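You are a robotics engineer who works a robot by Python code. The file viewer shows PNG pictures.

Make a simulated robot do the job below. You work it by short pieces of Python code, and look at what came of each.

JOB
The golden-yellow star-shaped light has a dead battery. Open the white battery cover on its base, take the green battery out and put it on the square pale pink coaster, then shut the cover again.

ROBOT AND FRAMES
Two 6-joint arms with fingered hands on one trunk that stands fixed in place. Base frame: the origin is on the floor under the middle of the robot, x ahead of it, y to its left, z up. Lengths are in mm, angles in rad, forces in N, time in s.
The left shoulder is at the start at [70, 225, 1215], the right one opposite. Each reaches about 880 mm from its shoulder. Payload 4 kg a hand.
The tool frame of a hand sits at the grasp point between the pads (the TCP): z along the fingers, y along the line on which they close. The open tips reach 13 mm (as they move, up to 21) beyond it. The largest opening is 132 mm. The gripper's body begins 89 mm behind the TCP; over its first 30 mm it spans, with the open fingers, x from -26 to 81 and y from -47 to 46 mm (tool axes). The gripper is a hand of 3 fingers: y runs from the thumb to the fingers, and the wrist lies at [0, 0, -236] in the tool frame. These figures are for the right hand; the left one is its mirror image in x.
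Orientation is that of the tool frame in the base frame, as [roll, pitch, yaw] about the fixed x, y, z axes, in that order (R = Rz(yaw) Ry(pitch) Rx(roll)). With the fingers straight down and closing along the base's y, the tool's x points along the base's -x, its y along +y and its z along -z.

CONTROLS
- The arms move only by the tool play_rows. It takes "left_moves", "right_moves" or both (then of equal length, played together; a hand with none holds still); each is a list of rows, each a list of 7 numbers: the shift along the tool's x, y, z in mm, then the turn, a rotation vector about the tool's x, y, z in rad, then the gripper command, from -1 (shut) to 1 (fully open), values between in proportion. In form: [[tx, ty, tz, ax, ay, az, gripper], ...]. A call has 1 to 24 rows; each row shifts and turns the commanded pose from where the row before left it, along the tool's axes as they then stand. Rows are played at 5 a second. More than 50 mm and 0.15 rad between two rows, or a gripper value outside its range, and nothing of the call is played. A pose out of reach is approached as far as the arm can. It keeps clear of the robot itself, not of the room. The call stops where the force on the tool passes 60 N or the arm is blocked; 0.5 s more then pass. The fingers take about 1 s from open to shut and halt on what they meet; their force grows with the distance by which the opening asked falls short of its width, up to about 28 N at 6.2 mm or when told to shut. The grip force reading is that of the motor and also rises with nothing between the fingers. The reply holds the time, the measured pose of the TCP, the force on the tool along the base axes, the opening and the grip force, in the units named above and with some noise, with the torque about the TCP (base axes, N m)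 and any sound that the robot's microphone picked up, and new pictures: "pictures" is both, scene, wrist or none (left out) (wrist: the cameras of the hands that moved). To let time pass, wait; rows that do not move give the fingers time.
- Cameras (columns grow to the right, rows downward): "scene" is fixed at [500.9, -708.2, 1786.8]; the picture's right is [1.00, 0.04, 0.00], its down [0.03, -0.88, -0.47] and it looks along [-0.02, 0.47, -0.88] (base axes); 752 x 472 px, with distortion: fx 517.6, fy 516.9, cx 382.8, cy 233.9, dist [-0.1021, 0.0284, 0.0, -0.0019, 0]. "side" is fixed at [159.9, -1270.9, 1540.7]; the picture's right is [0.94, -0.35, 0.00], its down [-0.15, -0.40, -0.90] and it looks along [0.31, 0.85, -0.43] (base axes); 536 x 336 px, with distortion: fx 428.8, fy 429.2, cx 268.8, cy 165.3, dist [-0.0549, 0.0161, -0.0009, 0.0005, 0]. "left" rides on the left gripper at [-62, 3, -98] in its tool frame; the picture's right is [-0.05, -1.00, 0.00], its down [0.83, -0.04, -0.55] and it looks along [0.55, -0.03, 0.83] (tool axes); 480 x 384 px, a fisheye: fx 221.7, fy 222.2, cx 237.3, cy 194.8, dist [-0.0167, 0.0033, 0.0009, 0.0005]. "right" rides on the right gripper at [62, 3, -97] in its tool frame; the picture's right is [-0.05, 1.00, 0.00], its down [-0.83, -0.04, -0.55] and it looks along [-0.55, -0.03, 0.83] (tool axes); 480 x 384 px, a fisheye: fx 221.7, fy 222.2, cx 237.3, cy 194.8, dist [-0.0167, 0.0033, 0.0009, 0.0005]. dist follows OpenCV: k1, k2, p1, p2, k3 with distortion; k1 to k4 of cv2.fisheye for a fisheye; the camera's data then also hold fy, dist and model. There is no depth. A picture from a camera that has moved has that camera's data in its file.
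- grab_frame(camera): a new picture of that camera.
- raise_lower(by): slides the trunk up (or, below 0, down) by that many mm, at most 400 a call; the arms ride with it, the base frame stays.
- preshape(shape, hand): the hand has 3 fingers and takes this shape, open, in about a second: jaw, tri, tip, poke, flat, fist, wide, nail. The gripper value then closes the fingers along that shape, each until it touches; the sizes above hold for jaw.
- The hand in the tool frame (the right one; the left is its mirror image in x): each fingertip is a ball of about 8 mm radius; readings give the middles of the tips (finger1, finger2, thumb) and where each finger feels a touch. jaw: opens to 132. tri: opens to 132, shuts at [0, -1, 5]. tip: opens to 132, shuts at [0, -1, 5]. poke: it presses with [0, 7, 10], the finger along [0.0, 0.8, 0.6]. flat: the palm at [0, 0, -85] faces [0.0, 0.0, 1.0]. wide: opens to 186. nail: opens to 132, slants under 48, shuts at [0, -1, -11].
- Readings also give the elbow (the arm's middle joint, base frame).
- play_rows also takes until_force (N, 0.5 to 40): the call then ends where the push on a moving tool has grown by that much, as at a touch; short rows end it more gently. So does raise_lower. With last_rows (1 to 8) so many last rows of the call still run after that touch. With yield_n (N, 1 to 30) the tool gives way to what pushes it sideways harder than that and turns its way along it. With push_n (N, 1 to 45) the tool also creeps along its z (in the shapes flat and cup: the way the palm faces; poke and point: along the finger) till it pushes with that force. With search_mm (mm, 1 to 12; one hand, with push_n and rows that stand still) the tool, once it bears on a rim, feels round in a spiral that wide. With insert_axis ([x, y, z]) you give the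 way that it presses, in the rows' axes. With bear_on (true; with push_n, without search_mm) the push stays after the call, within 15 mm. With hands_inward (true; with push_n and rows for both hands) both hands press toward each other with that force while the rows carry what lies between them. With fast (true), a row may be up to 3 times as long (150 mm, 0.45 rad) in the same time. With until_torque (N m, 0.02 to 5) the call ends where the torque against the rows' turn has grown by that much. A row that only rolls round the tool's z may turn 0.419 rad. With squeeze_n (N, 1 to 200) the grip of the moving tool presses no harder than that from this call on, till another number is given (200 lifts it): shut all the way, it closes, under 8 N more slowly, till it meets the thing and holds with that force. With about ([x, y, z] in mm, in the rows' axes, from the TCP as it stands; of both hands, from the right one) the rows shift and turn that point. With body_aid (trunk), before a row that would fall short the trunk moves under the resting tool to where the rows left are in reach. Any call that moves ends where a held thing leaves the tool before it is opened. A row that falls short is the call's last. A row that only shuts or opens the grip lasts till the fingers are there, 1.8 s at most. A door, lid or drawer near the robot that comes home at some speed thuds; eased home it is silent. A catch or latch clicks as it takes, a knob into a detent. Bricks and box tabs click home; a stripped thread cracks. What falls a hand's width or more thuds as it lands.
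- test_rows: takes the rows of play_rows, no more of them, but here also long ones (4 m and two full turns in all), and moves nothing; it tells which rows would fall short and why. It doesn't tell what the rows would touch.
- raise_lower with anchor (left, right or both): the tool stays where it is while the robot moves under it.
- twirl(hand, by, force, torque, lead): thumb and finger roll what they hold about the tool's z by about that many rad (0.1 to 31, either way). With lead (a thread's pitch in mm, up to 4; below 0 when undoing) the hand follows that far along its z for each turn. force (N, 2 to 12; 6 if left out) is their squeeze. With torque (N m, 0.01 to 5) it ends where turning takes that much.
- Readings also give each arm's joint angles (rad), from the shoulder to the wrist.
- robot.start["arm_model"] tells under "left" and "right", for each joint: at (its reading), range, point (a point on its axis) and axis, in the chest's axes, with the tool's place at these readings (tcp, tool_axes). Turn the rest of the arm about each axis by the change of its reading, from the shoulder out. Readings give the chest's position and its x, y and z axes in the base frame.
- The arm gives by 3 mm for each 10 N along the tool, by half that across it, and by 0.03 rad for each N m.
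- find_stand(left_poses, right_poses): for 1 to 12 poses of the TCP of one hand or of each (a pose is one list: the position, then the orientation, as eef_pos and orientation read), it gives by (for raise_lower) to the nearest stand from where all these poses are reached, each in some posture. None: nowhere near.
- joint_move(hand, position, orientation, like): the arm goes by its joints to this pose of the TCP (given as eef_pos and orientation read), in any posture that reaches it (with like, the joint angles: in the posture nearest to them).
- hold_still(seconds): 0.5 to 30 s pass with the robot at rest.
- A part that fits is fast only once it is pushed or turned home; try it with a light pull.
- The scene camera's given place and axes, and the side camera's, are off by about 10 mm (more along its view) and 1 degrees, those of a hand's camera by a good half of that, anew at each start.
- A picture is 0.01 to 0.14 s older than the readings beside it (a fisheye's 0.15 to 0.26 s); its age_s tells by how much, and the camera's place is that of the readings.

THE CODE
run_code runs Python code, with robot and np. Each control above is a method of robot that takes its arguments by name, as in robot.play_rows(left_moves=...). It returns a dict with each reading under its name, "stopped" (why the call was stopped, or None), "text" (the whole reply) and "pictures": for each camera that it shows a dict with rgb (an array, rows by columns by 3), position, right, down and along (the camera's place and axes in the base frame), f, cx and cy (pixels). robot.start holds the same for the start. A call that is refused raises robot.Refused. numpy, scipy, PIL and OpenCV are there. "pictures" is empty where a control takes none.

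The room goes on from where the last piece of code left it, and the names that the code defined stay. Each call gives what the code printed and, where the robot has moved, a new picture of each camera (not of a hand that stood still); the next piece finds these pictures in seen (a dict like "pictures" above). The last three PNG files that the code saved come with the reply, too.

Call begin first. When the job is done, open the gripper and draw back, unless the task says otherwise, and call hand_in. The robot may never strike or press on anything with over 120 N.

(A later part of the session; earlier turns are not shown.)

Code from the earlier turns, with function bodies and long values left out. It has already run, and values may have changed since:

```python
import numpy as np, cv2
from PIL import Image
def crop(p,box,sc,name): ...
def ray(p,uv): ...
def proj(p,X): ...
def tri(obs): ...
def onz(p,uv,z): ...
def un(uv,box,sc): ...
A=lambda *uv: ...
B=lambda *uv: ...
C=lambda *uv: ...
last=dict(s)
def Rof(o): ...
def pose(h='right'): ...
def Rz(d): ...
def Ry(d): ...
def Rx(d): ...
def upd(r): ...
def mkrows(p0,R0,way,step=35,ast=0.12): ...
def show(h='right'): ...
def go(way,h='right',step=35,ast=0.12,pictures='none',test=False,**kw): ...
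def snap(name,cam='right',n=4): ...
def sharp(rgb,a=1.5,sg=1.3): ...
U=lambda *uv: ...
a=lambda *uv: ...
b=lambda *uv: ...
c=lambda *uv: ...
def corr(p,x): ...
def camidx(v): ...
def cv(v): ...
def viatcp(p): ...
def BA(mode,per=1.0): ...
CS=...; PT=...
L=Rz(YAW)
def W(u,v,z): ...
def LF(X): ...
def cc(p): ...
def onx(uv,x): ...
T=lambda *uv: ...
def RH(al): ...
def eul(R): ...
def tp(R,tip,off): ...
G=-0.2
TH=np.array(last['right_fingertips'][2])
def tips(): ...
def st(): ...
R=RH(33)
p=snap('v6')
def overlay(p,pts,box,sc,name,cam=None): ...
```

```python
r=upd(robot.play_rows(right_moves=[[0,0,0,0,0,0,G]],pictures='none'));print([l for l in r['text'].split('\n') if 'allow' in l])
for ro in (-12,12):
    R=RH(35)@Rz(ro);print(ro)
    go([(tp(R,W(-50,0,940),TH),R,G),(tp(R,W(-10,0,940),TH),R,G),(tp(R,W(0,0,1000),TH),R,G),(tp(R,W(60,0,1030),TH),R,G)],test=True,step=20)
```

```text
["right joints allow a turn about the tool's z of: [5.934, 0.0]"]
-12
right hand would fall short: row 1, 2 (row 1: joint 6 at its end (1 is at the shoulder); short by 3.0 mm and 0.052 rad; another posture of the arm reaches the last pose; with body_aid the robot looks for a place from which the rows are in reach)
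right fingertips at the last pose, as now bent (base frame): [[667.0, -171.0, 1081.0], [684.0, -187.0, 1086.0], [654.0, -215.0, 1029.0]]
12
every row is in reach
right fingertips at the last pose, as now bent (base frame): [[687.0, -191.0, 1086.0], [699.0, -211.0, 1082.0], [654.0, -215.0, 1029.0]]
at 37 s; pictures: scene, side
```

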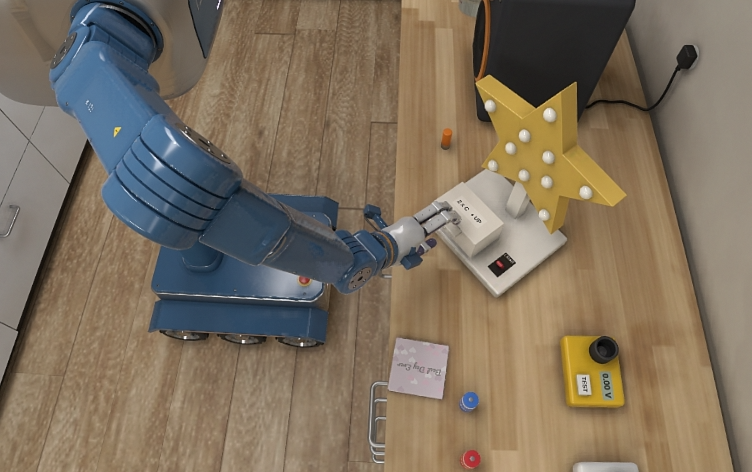

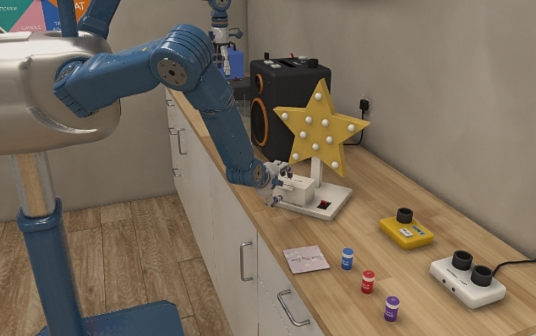

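```python
R=RH(33)@Rz(8)
go([(tp(R,W(-30,0,937),TH),R,G)],step=10);st()
r=go([(tp(R,W(-11,0,937),TH),R,G)],step=4,until_force=3);st()
p=snap('v7');st()
overlay(p,[PT[n] for n in('lidFR','lidFL','lidBR','lidBL','tabR','tabL','tabRb','tabLb','boxFR','baseFL')],(60,0,400,300),3.3,'a.png')
```

```text
right pos [599.3, -266.5, 966.2] ori [2.147, -0.116, 2.189] F [-0.5, 1.4, 0.2] M [-0.01, -0.01, -0.03] w 52.2 ff 0.0 stopped None
right pos [599.3, -266.5, 966.2] ori [2.147, -0.116, 2.189] F [-0.5, 1.4, 0.2] M [-0.01, -0.01, -0.03] w 52.2 ff 0.0 stopped None
  tips(L) [array([  9.5,   0.7, 992.9]), array([  7.2, -23.4, 989.9]), array([-29.9,  -0.8, 935.1])] F(L) [0.5 1.4 0.2] q [2.135, 0.689, 0.0, 1.85, 1.731, -0.637, -2.894]
right pos [613.2, -251.5, 967.8] ori [2.149, -0.112, 2.19] F [-0.5, -0.2, 0.8] M [0.0, 0.03, 0.01] w 52.4 ff 0.0 stopped None
right pos [613.2, -251.5, 967.8] ori [2.149, -0.112, 2.19] F [-0.5, -0.2, 0.8] M [0.0, 0.03, 0.01] w 52.4 ff 0.0 stopped None
  tips(L) [array([ 29.8,   3.4, 994.4]), array([ 27.5, -20.6, 991.5]), array([ -9.7,   1.7, 936.7])] F(L) [-0.5  0.2  0.8] q [2.114, 0.6, 0.0, 1.824, 1.796, -0.67, -2.871]
right pos [613.1, -251.6, 967.8] ori [2.149, -0.112, 2.19] F [-0.4, -0.5, 0.5] M [0.02, -0.01, -0.02] w 52.4 ff 0.1 stopped None
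  tips(L) [array([ 29.7,   3.4, 994.4]), array([ 27.4, -20.6, 991.5]), array([ -9.8,   1.7, 936.7])] F(L) [-0.6 -0.1  0.5] q [2.114, 0.6, 0.0, 1.826, 1.796, -0.67, -2.871]
at 40 s; pictures: scene, right, side, a.png
```

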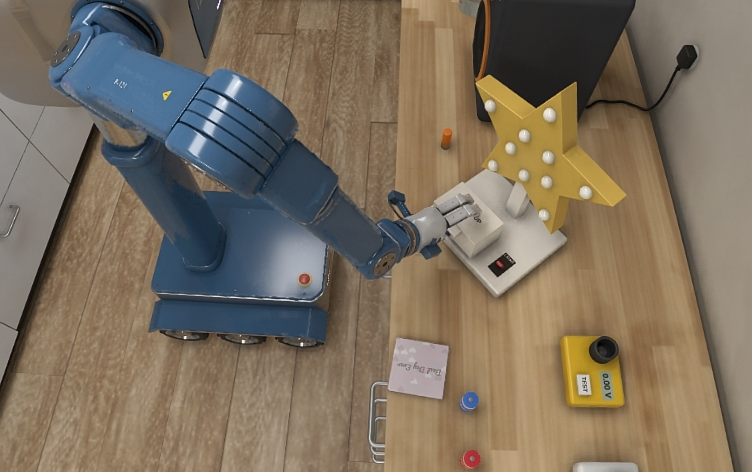

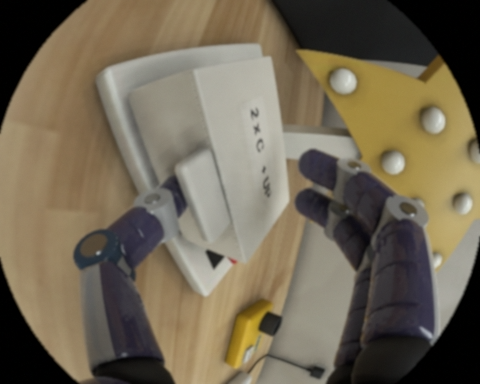

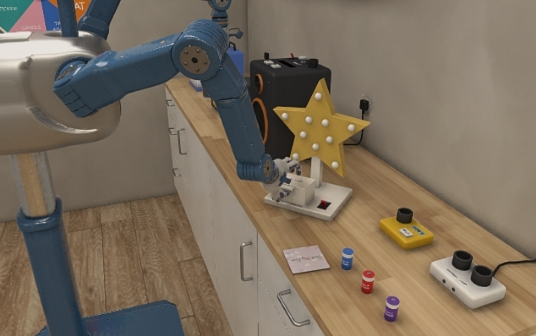

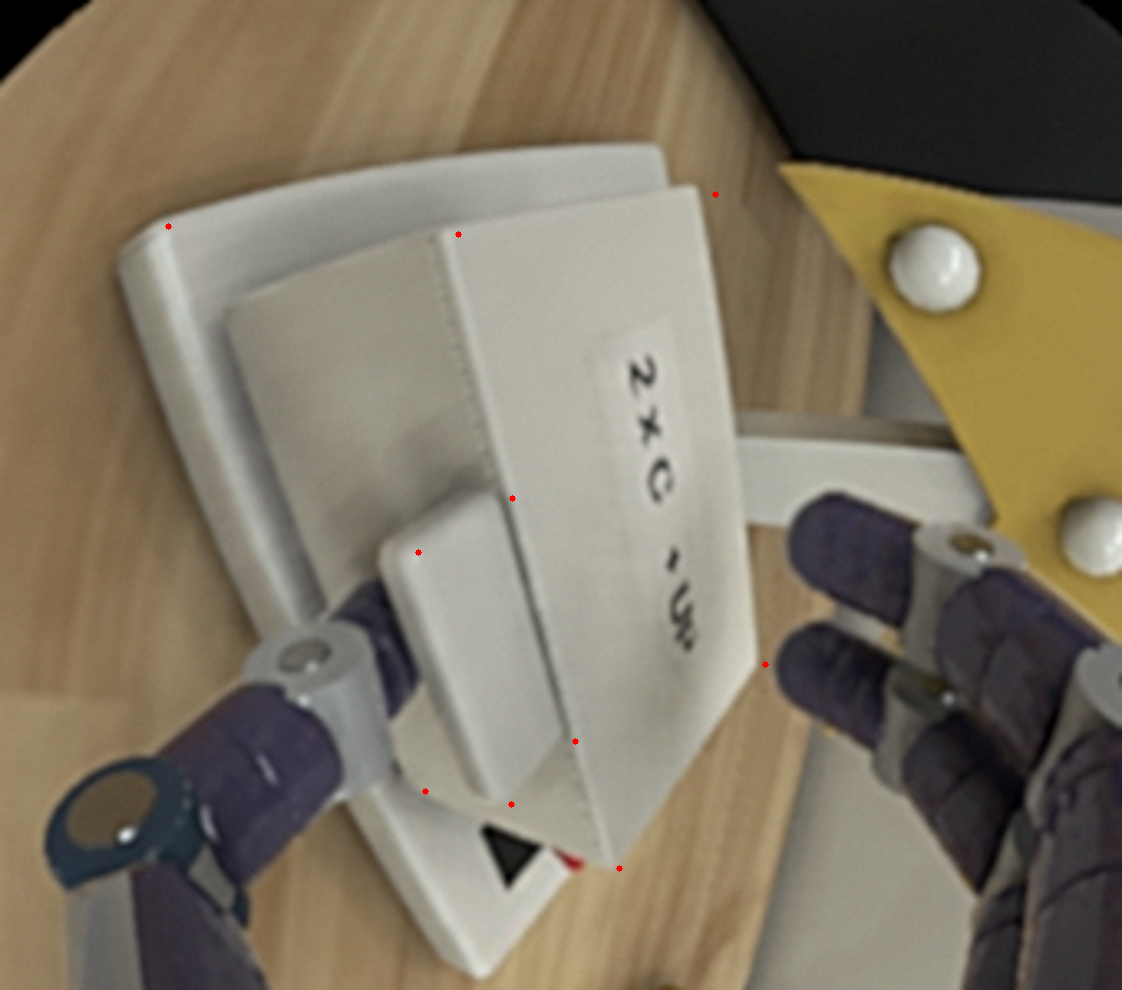

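```python
def rel(d,n=1,g=None,**kw):
    t,R=pose();dl=R.T@(L@np.array(d,float))/n
    r=upd(robot.play_rows(right_moves=[[*dl.tolist(),0,0,0,G if g is None else g]]*n,pictures='none',**kw))
    ex=[l for l in r['text'].split('\n') if not l.startswith(('left','clock','chest','trunk','right_eef','right_ori','right_wrist','right_moment','right_width','right_finger_f','right_shape','right_fingertips','right_joint','right_elbow','right joints allow'))]
    print('th',tips()[2],'F',(L.T@np.array(last['right_wrist_force'])).round(1),'w',last['right_width'],'ff',last['right_finger_force'],r['stopped'],ex)
    return r
for i in range(5):
    r=rel((0,0,4),2,until_force=7)
    if r['stopped'] or abs(last['right_wrist_force'][2])>6: break
p=snap('v8');st()
overlay(p,[PT[n] for n in('lidFR','lidFL','lidBR','lidBL','tabR','tabL','tabRb','tabLb','boxFR','baseFL')],(60,0,400,300),3.3,'a.png')
def fixed(name='b.png'):
    q=np.mean([robot.grab_frame(camera='side')['pictures']['side']['rgb'] for i in range(3)],0).astype(np.uint8)
    q2=np.mean([robot.grab_frame(camera='scene')['pictures']['scene']['rgb'] for i in range(3)],0).astype(np.uint8)
    i1=cv2.resize(q[130:230,255:365],None,fx=7,fy=7,interpolation=cv2.INTER_CUBIC);i2=cv2.resize(q2[160:300,415:575],None,fx=5,fy=5,interpolation=cv2.INTER_CUBIC)
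    Image.fromarray(np.hstack([i1,i2])).save(name);return q,q2
_=fixed()
```

```text
th [ -9.4   0.3 940.4] F [-0.2  0.1 -1.2] w 52.4 ff 0.1 None []
th [-10.7  -0.8 942.9] F [0.6 0.7 0.2] w 52.9 ff 0.0 None ['right_touch: [-, -, [1.5, -30.6, -5.0]]']
th [-10.   -1.  947.9] F [-0.4  0.1  0.2] w 53.1 ff 0.0 None ['right_touch: [-, -, [-0.1, -31.3, 0.4]]']
th [-10.8  -2.5 953.2] F [-1.3  0.3 -0.7] w 52.9 ff 0.0 None ['right_touch: [-, -, [0.9, -33.4, 7.9]]']
th [-10.6  -0.8 955.2] F [-1.2 -0.4 -0.8] w 52.4 ff 0.2 None ['right_touch: [-, -, [0.3, -32.7, 8.6]]']
right pos [613.7, -252.9, 987.2] ori [2.149, -0.114, 2.189] F [-0.6, -1.5, -1.2] M [-0.06, -0.03, 0.02] w 52.4 ff 0.0 stopped None
  tips(L) [array([  29.3,    2. , 1013.8]), array([  27. ,  -22.1, 1010.9]), array([-10.6,  -0.8, 955.3])] F(L) [-1.4 -0.8 -1.2] q [2.183, 0.635, 0.0, 1.859, 1.754, -0.618, -2.848]
at 44 s; pictures: scene, right, side, a.png, b.png
```

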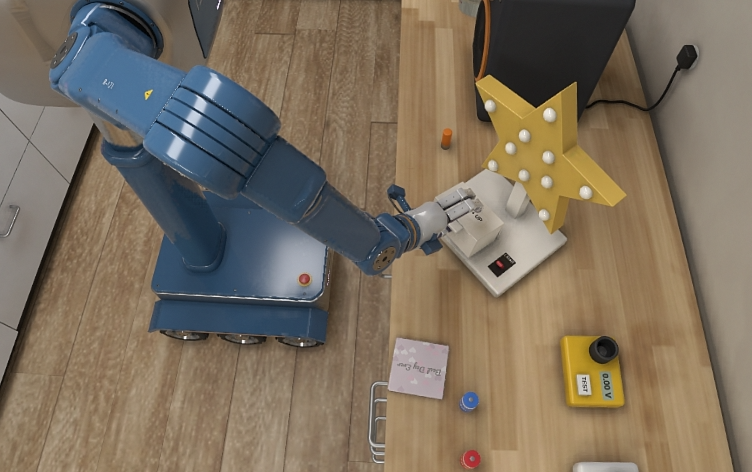

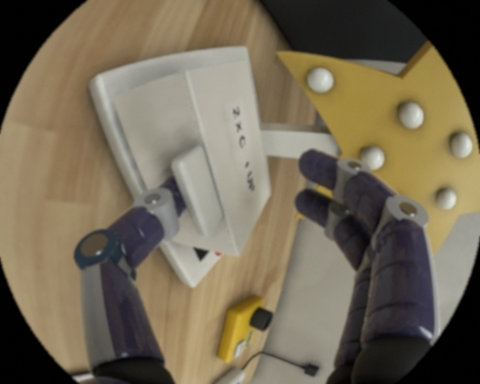

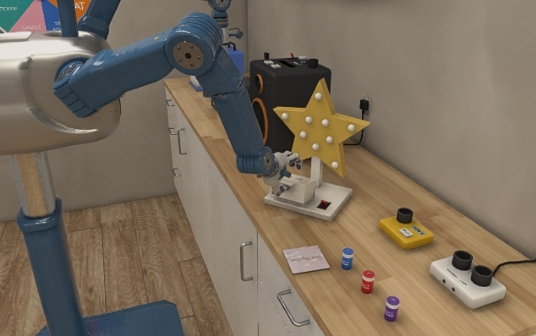

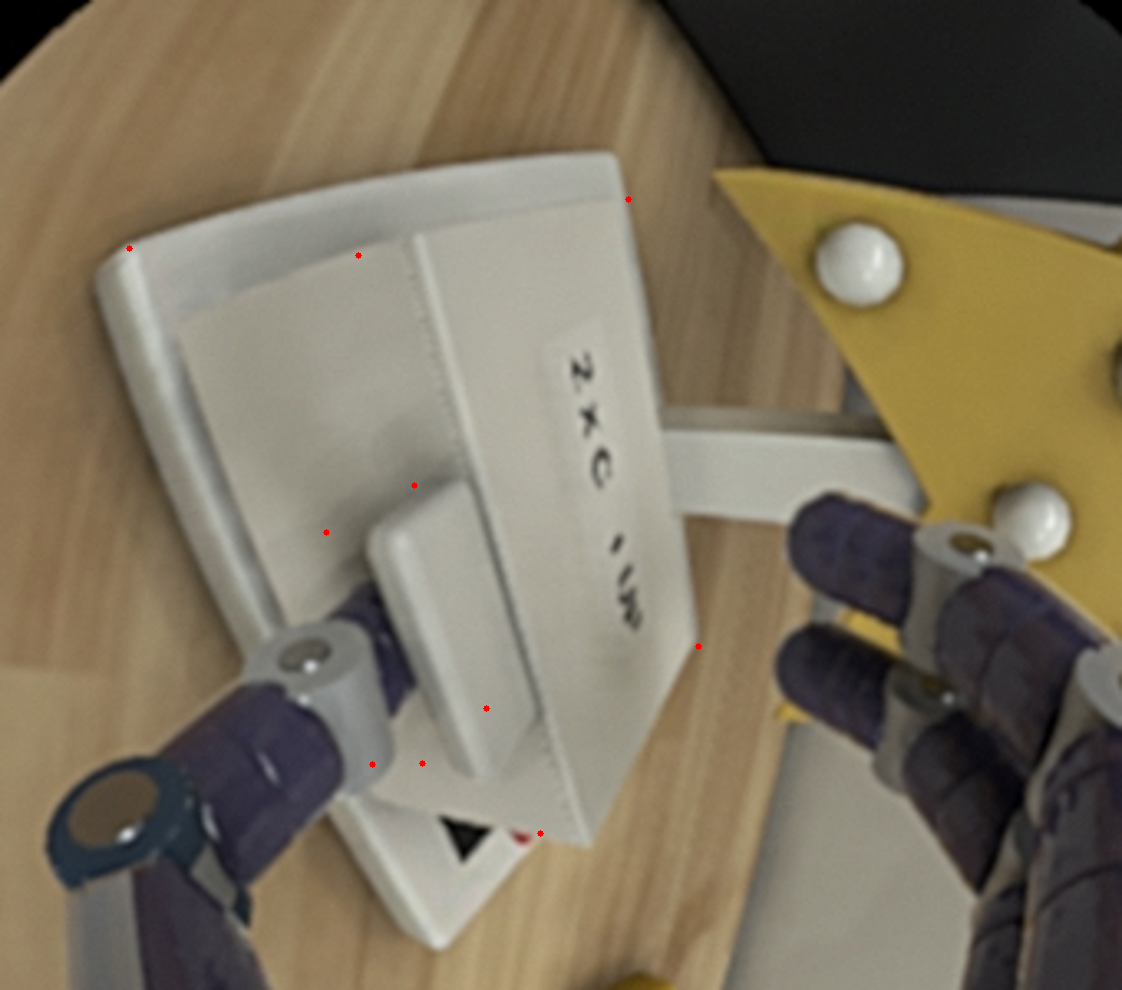

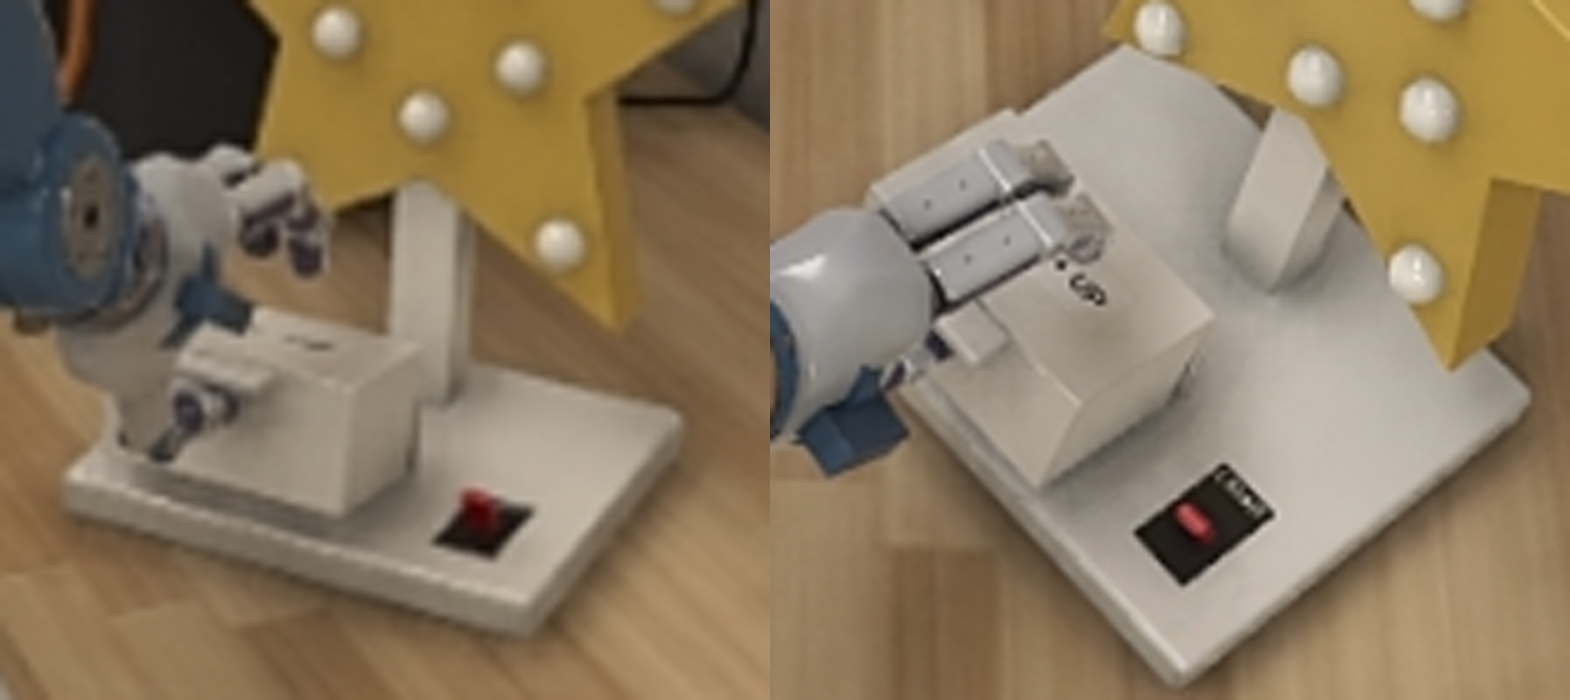

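```python
HU,HZ=69.5,960.5
def arc(th,off=(-81.0,-16.0)):
    c_,s_=np.cos(np.radians(th)),np.sin(np.radians(th))
    return HU+off[0]*c_+off[1]*s_, HZ-off[0]*s_+off[1]*c_
R=RH(33)@Rz(8)
def info(r):
    ex=[l for l in r['text'].split('\n') if not l.startswith(('left','clock','chest','trunk','right_eef','right_ori','right_wrist','right_moment','right_width','right_finger_f','right_shape','right_fingertips','right_joint','right_elbow','right joints allow'))]
    print('   th',tips()[2],'F',(L.T@np.array(last['right_wrist_force'])).round(1),r['stopped'],ex)
for ths in ((13,18,23),(28,33,38),(43,49,55)):
    way=[(tp(R,W(arc(t)[0],0,arc(t)[1]),TH),R,G) for t in ths]
    r=go(way,step=5,until_force=5);info(r)
    if r['stopped']:break
p=snap('v9');st()
overlay(p,[PT[n] for n in('lidBR','lidBL','baseFL')],(60,0,400,300),3.3,'a.png')
_=fixed()
```

```text
right pos [613.2, -254.4, 1010.7] ori [2.156, -0.12, 2.182] F [0.3, -0.2, -0.8] M [0.01, -0.04, -0.01] w 53.1 ff 0.0 stopped None
   th [-12.1  -1.3 978.9] F [ 0.1 -0.3 -0.8] None ['right_touch: [-, -, [1.0, -27.9, 2.4]]']
right pos [618.2, -249.2, 1027.6] ori [2.148, -0.119, 2.188] F [-0.1, -0.7, -0.5] M [-0.03, -0.02, -0.01] w 52.2 ff 0.2 stopped None
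   th [ -3.8  -0.3 996. ] F [-0.5 -0.5 -0.5] None ['right_touch: [-, -, [-1.7, -30.9, 8.7]]']
right pos [628.5, -240.2, 1049.1] ori [2.154, -0.113, 2.194] F [-0.9, -1.2, 0.3] M [-0.01, 0.03, -0.04] w 52.5 ff 0.1 stopped None
   th [   9.     0.5 1016.5] F [-1.5 -0.3  0.3] None ['right_touch: [-, -, [-1.4, -34.2, 10.1]]']
right pos [628.3, -240.3, 1048.9] ori [2.154, -0.115, 2.194] F [-0.3, -0.7, -1.4] M [0.0, 0.07, -0.02] w 52.4 ff 0.1 stopped None
  tips(L) [array([  48.7,    2.4, 1075.4]), array([  46.5,  -21.6, 1072.5]), array([   9.5,    0. , 1018. ])] F(L) [-0.7 -0.3 -1.4] q [2.353, 0.613, 0.0, 1.899, 1.662, -0.515, -2.683]
at 50 s; pictures: scene, right, side, a.png, b.png
```

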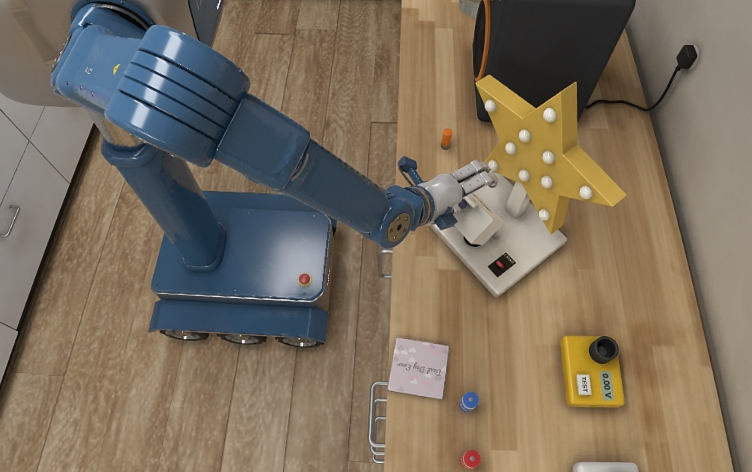

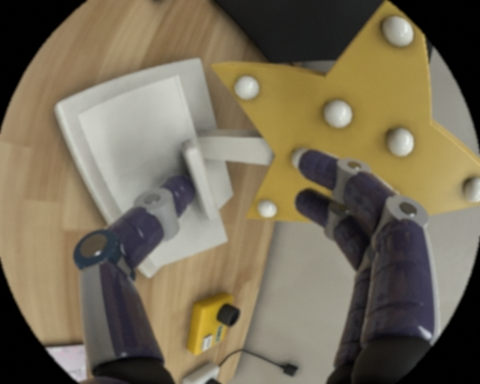

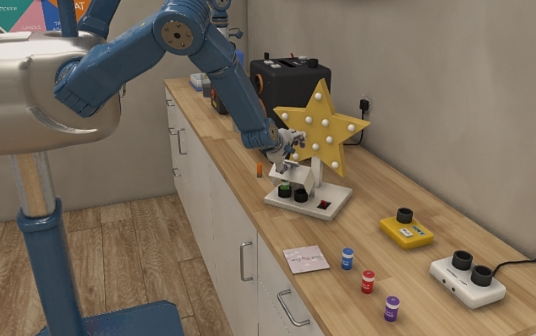

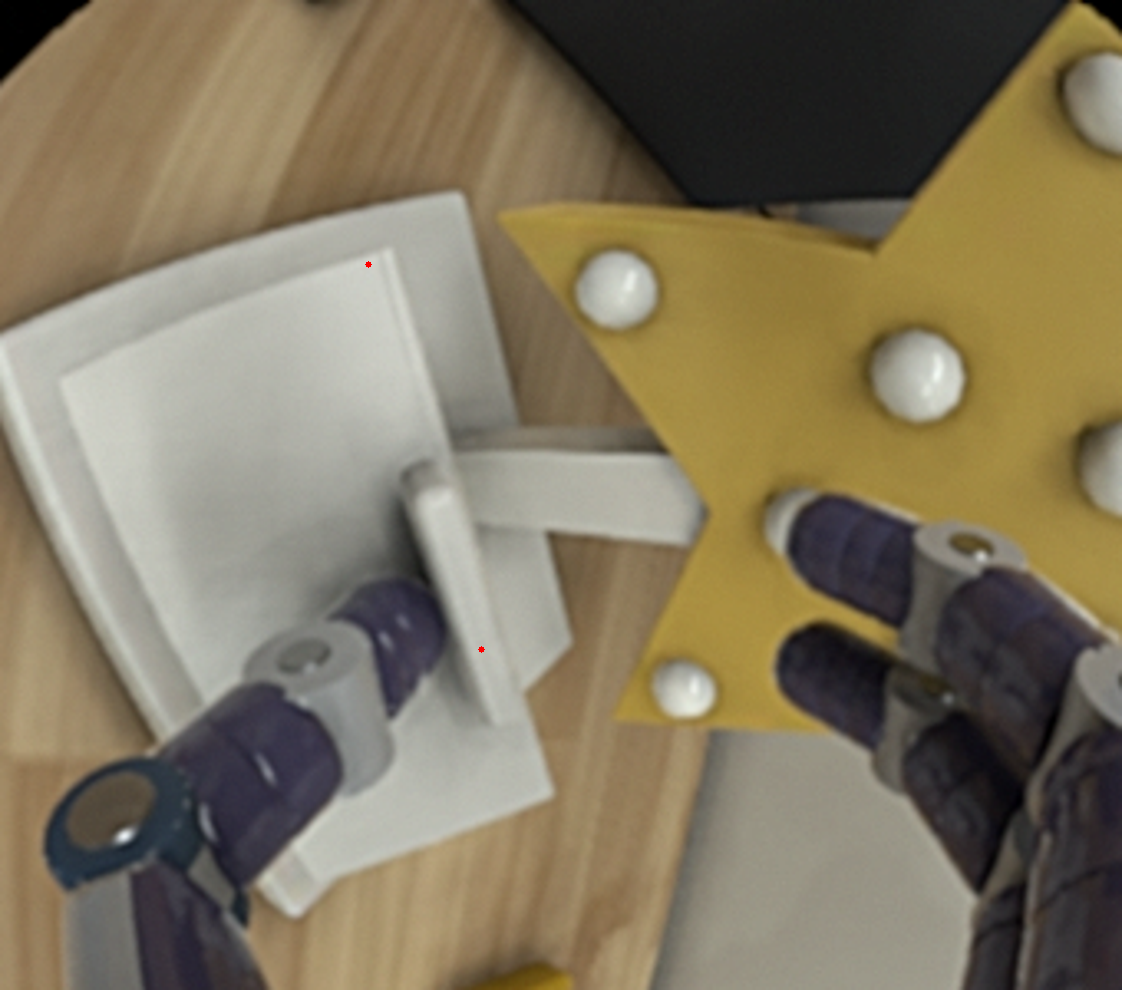

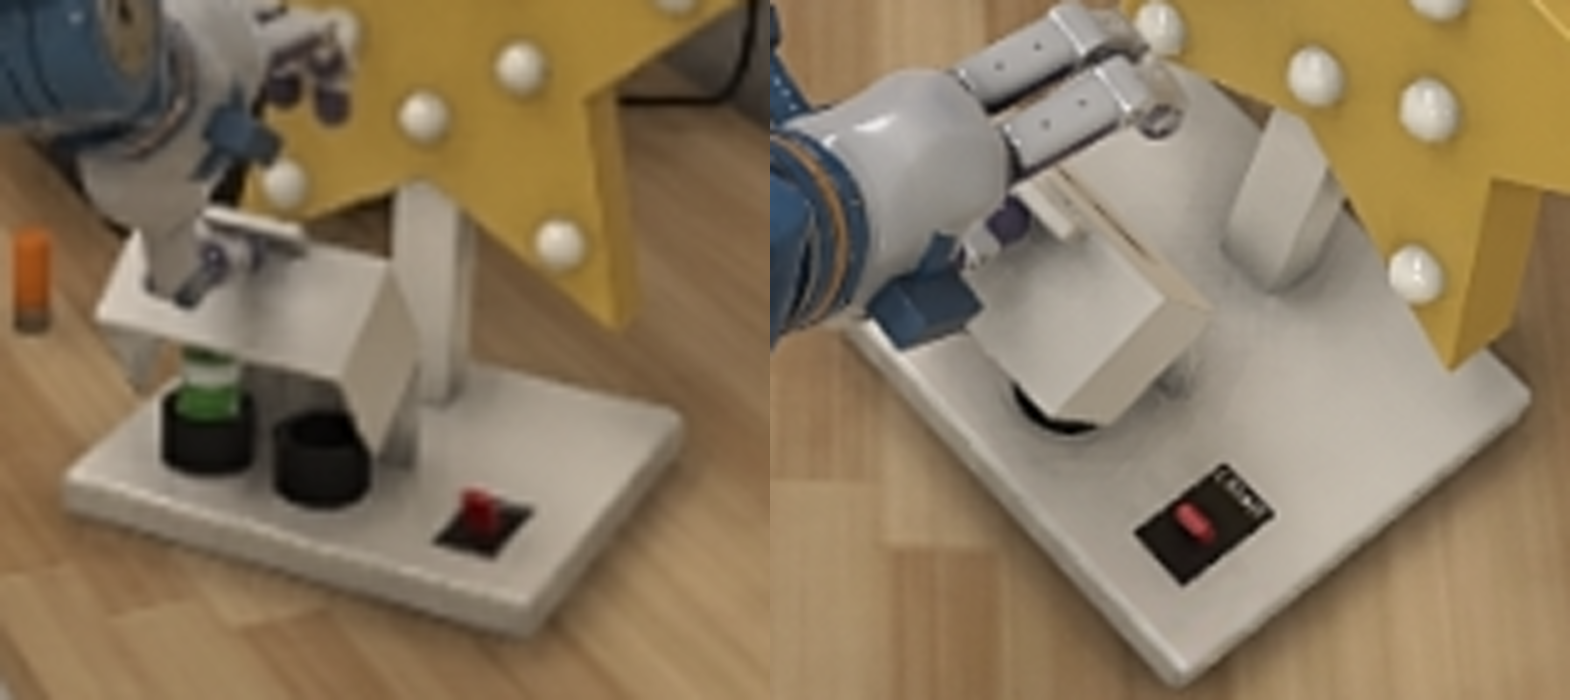

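```python
q0,_=fixed()
r=rel((-0.56*3-0.83*6,0,0.83*3-0.56*6),3)
upd(robot.hold_still(seconds=1.5))
p=snap('v10');st()
overlay(p,[PT[n] for n in('lidBR','lidBL','baseFL')],(60,0,400,300),3.3,'a.png')
q1,_=fixed()
```

```text
th [   4.4   -1.4 1017.8] F [ 0.5  0.5 -0.2] w 52.4 ff 0.1 None []
right pos [625.4, -244.6, 1048.8] ori [2.153, -0.116, 2.195] F [-0.8, -0.8, 0.4] M [-0.01, 0.02, 0.02] w 52.4 ff 0.1 stopped None
  tips(L) [array([  43.6,    1. , 1075.3]), array([  41.5,  -23.1, 1072.4]), array([   4.5,   -1.4, 1017.8])] F(L) [-1.1 -0.1  0.4] q [2.358, 0.635, 0.0, 1.908, 1.646, -0.504, -2.69]
at 53 s; pictures: scene, right, side, a.png, b.png
```

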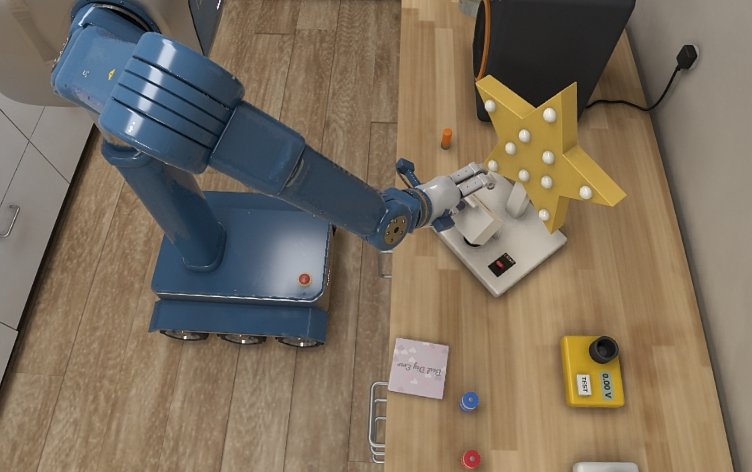

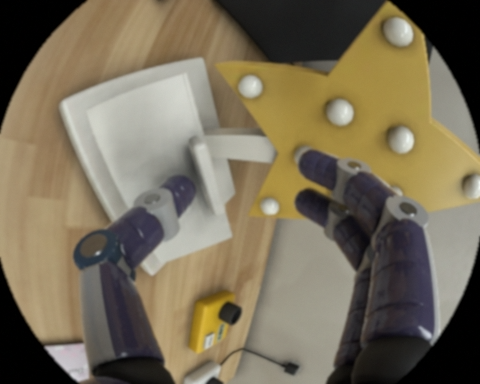

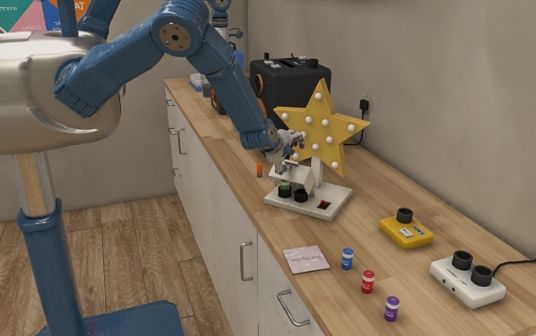

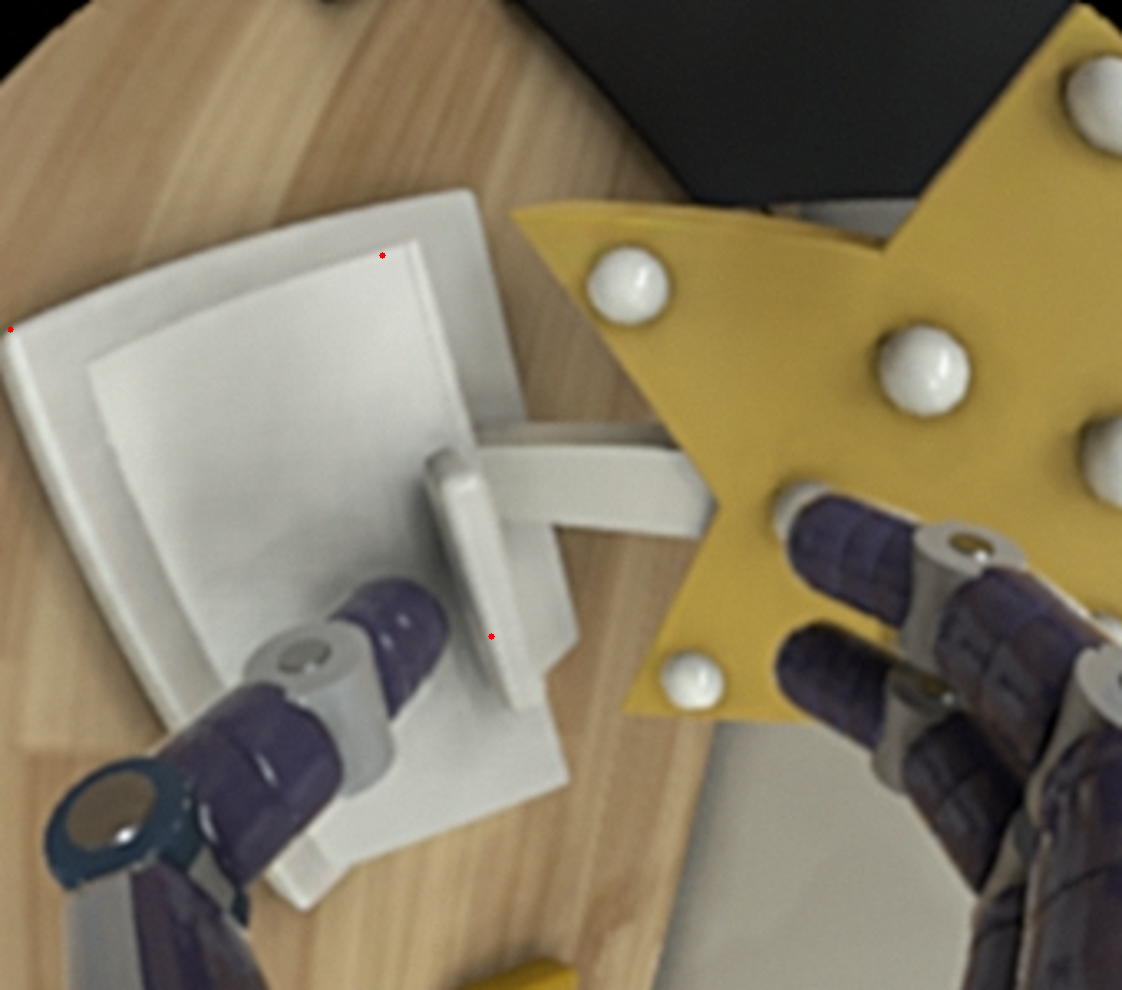

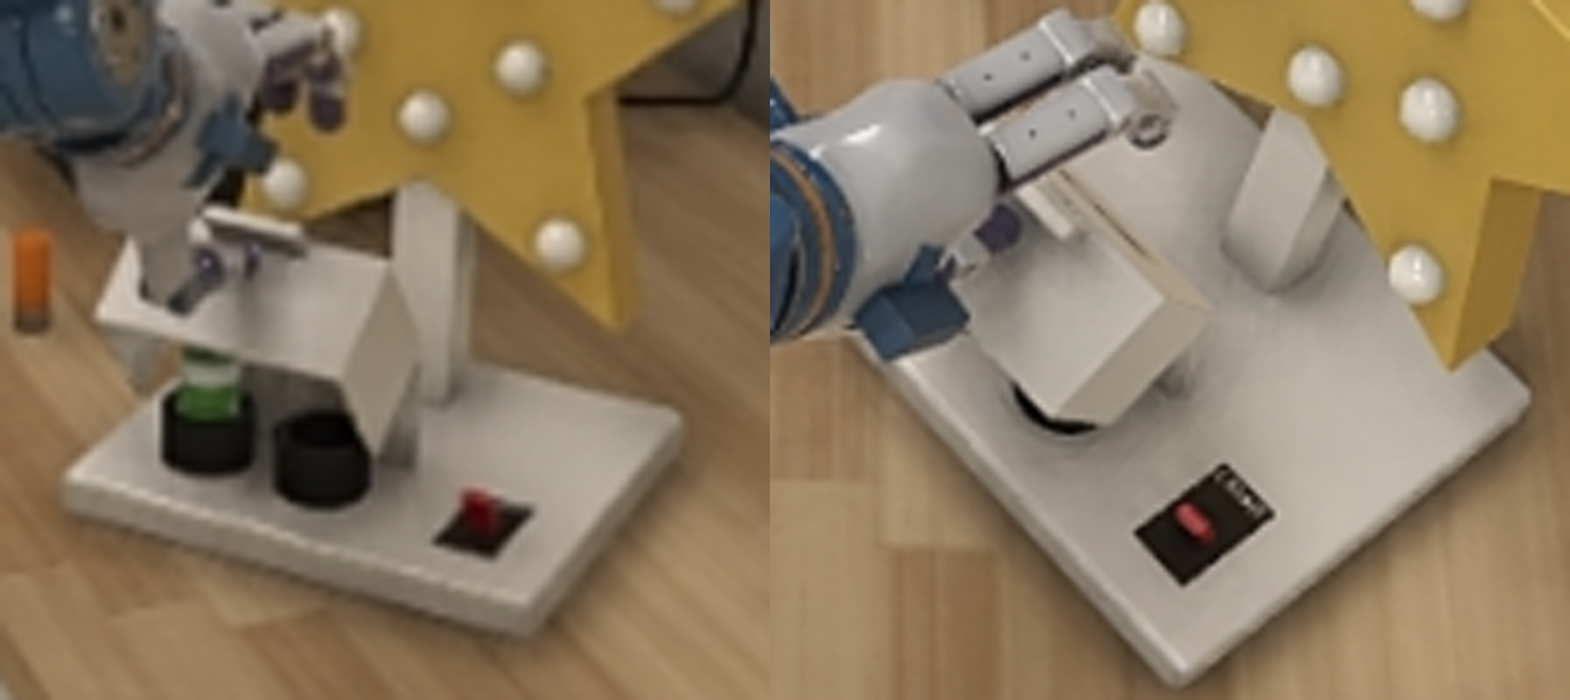

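```python
t,R=pose()
qs,qc=fixed()
def ov(rgb,cam,pts,box,sc):
    im=Image.fromarray(rgb).crop(box);im=np.array(im.resize((int(im.width*sc),int(im.height*sc)),Image.BICUBIC))
    for X in pts:
        uv=proj(cam,X)[0];cv2.circle(im,(int((uv[0]-box[0]+.5)*sc),int((uv[1]-box[1]+.5)*sc)),3,(255,0,0),-1)
    return im
pts=[t+R@np.array(x,float) for x in([62,3,-97],[0,0,-236],[0,0,-85],[-62,0,-97],*last['right_fingertips'])]
Image.fromarray(ov(qc,CS['scene'],pts,(370,130,530,270),6)).save('a.png')
Image.fromarray(ov(qs,CS['side'],pts,(230,100,350,220),8)).save('b.png')
sd=lambda *uv:un(uv,(255,130),7)
print('well L bottom centre',LF(onz(CS['side'],sd(208,452),902)),'R',LF(onz(CS['side'],sd(322,487),902)))
```

```text
well L bottom centre [ 40.3  29.8 902. ] R [ 36.2 -28.1 902. ]
at 53 s; pictures: a.png, b.png
```

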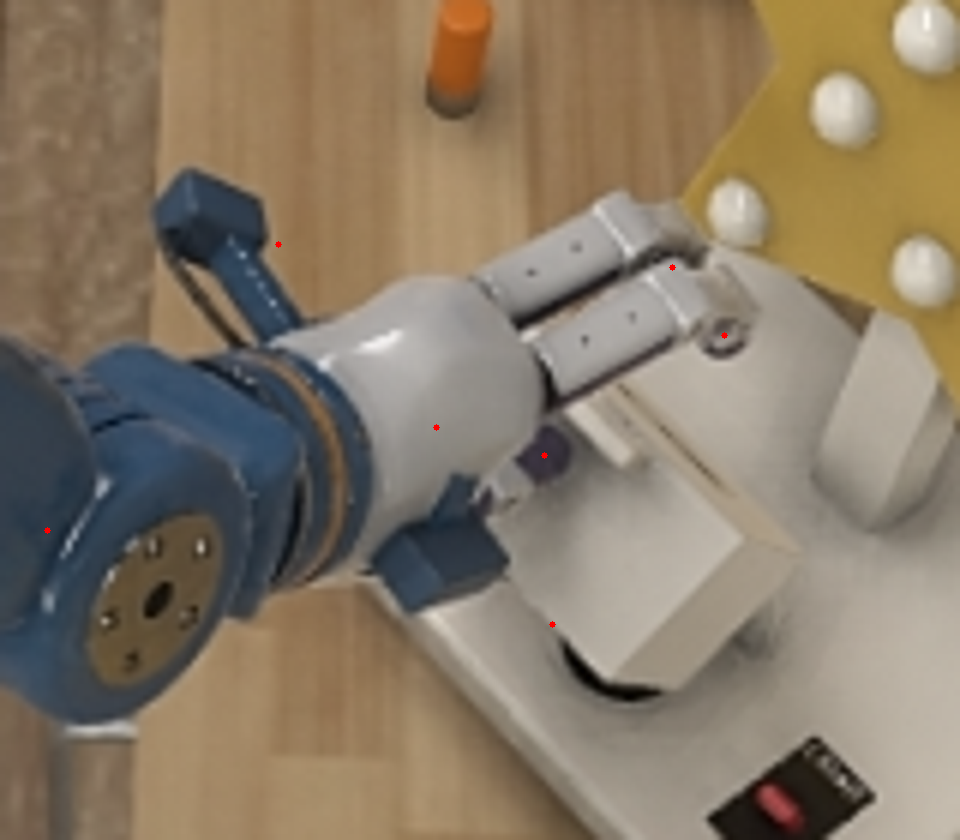

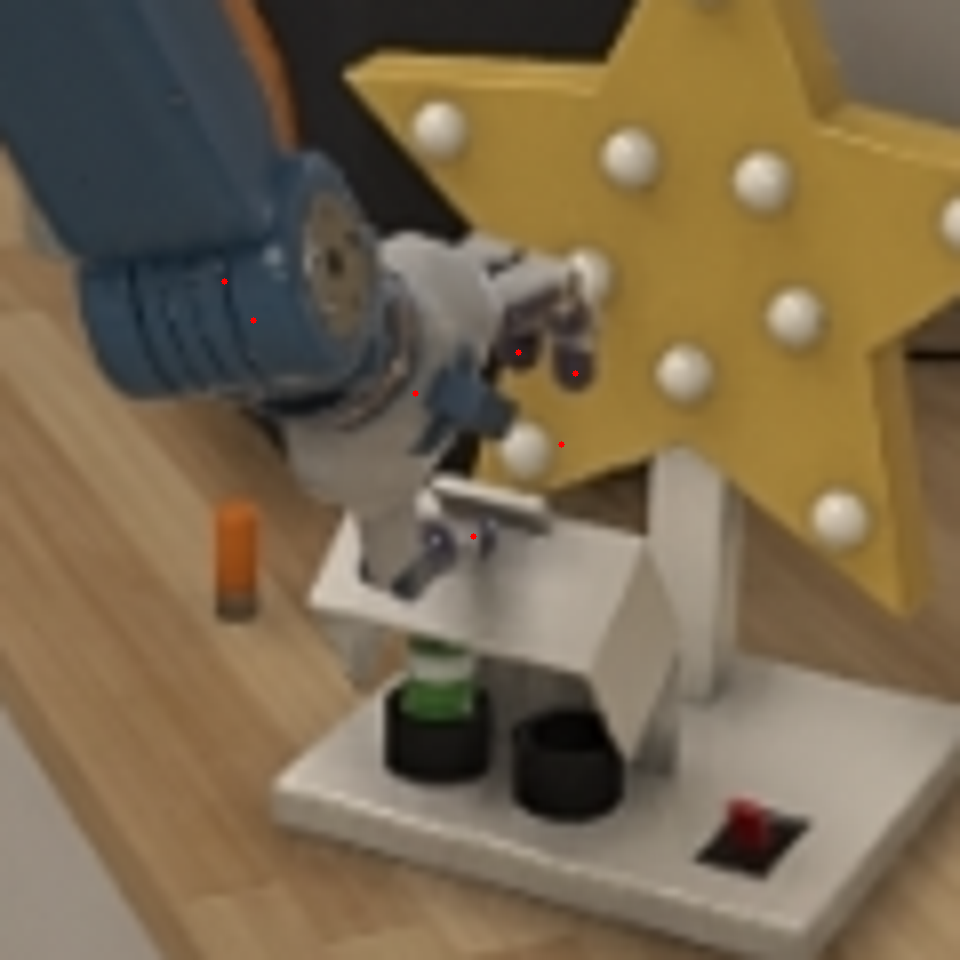

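```python
R=RH(33)@Rz(8);R2=RH(45)@Rz(90)
way=[(tp(R,W(-20,0,1050),TH),R,G),(tp(R2,W(-20,-5,1060),TH),R2,G)]
go(way+[(tp(R2,W(arc(t)[0],-5,arc(t)[1]),TH),R2,G) for t in (55,80,110)],test=True,step=45,ast=0.14)
r=go(way,step=15,ast=0.08);st()
G=0.0
r=rel((0,0,0),2);TH=np.array(last['right_fingertips'][2]);print(last['right_fingertips'])
p=snap('v11');st()
overlay(p,[PT[n] for n in('lidBR','lidBL','baseFL')],(60,0,400,300),3.3,'a.png')
q1,_=fixed()
```

```text
every row is in reach
right fingertips at the last pose, as now bent (base frame): [[724.0, -252.0, 1049.0], [711.0, -263.0, 1032.0], [673.0, -204.0, 1041.0]]
right pos [614.1, -297.5, 1061.4] ori [3.137, -0.788, 0.693] F [0.2, -0.4, 0.0] M [0.01, -0.01, 0.01] w 52.5 ff 0.1 stopped None
right pos [614.1, -297.5, 1061.4] ori [3.137, -0.788, 0.693] F [0.2, -0.4, 0.0] M [0.01, -0.01, 0.01] w 52.5 ff 0.1 stopped None
  tips(L) [array([ -10.8,  -73.5, 1065.9]), array([ -28.1,  -73. , 1048.8]), array([ -19.7,   -4.9, 1058.3])] F(L) [-0.1 -0.4  0. ] q [2.508, 0.747, 0.0, 1.855, 0.7, -0.278, -0.368]
th [ -19.     2.7 1058.2] F [-0.2 -0.2 -0.3] w 64.8 ff 0.2 None ['right_mean force: [-0.31, 0.13, 0.0]']
[[11.5, 41.5, 5.2], [-12.0, 40.0, 5.2], [0.3, -42.2, 4.7]]
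right pos [614.1, -297.6, 1061.4] ori [3.137, -0.79, 0.693] F [0.6, 0.5, 0.8] M [-0.04, -0.03, -0.01] w 64.8 ff 0.0 stopped None
  tips(L) [array([ -11.1,  -81. , 1066. ]), array([ -27.7,  -79.5, 1049.3]), array([ -19. ,    2.7, 1058.2])] F(L) [0.8 0.  0.8] q [2.508, 0.749, 0.0, 1.855, 0.7, -0.278, -0.37]
at 60 s; pictures: scene, right, side, a.png, b.png
```

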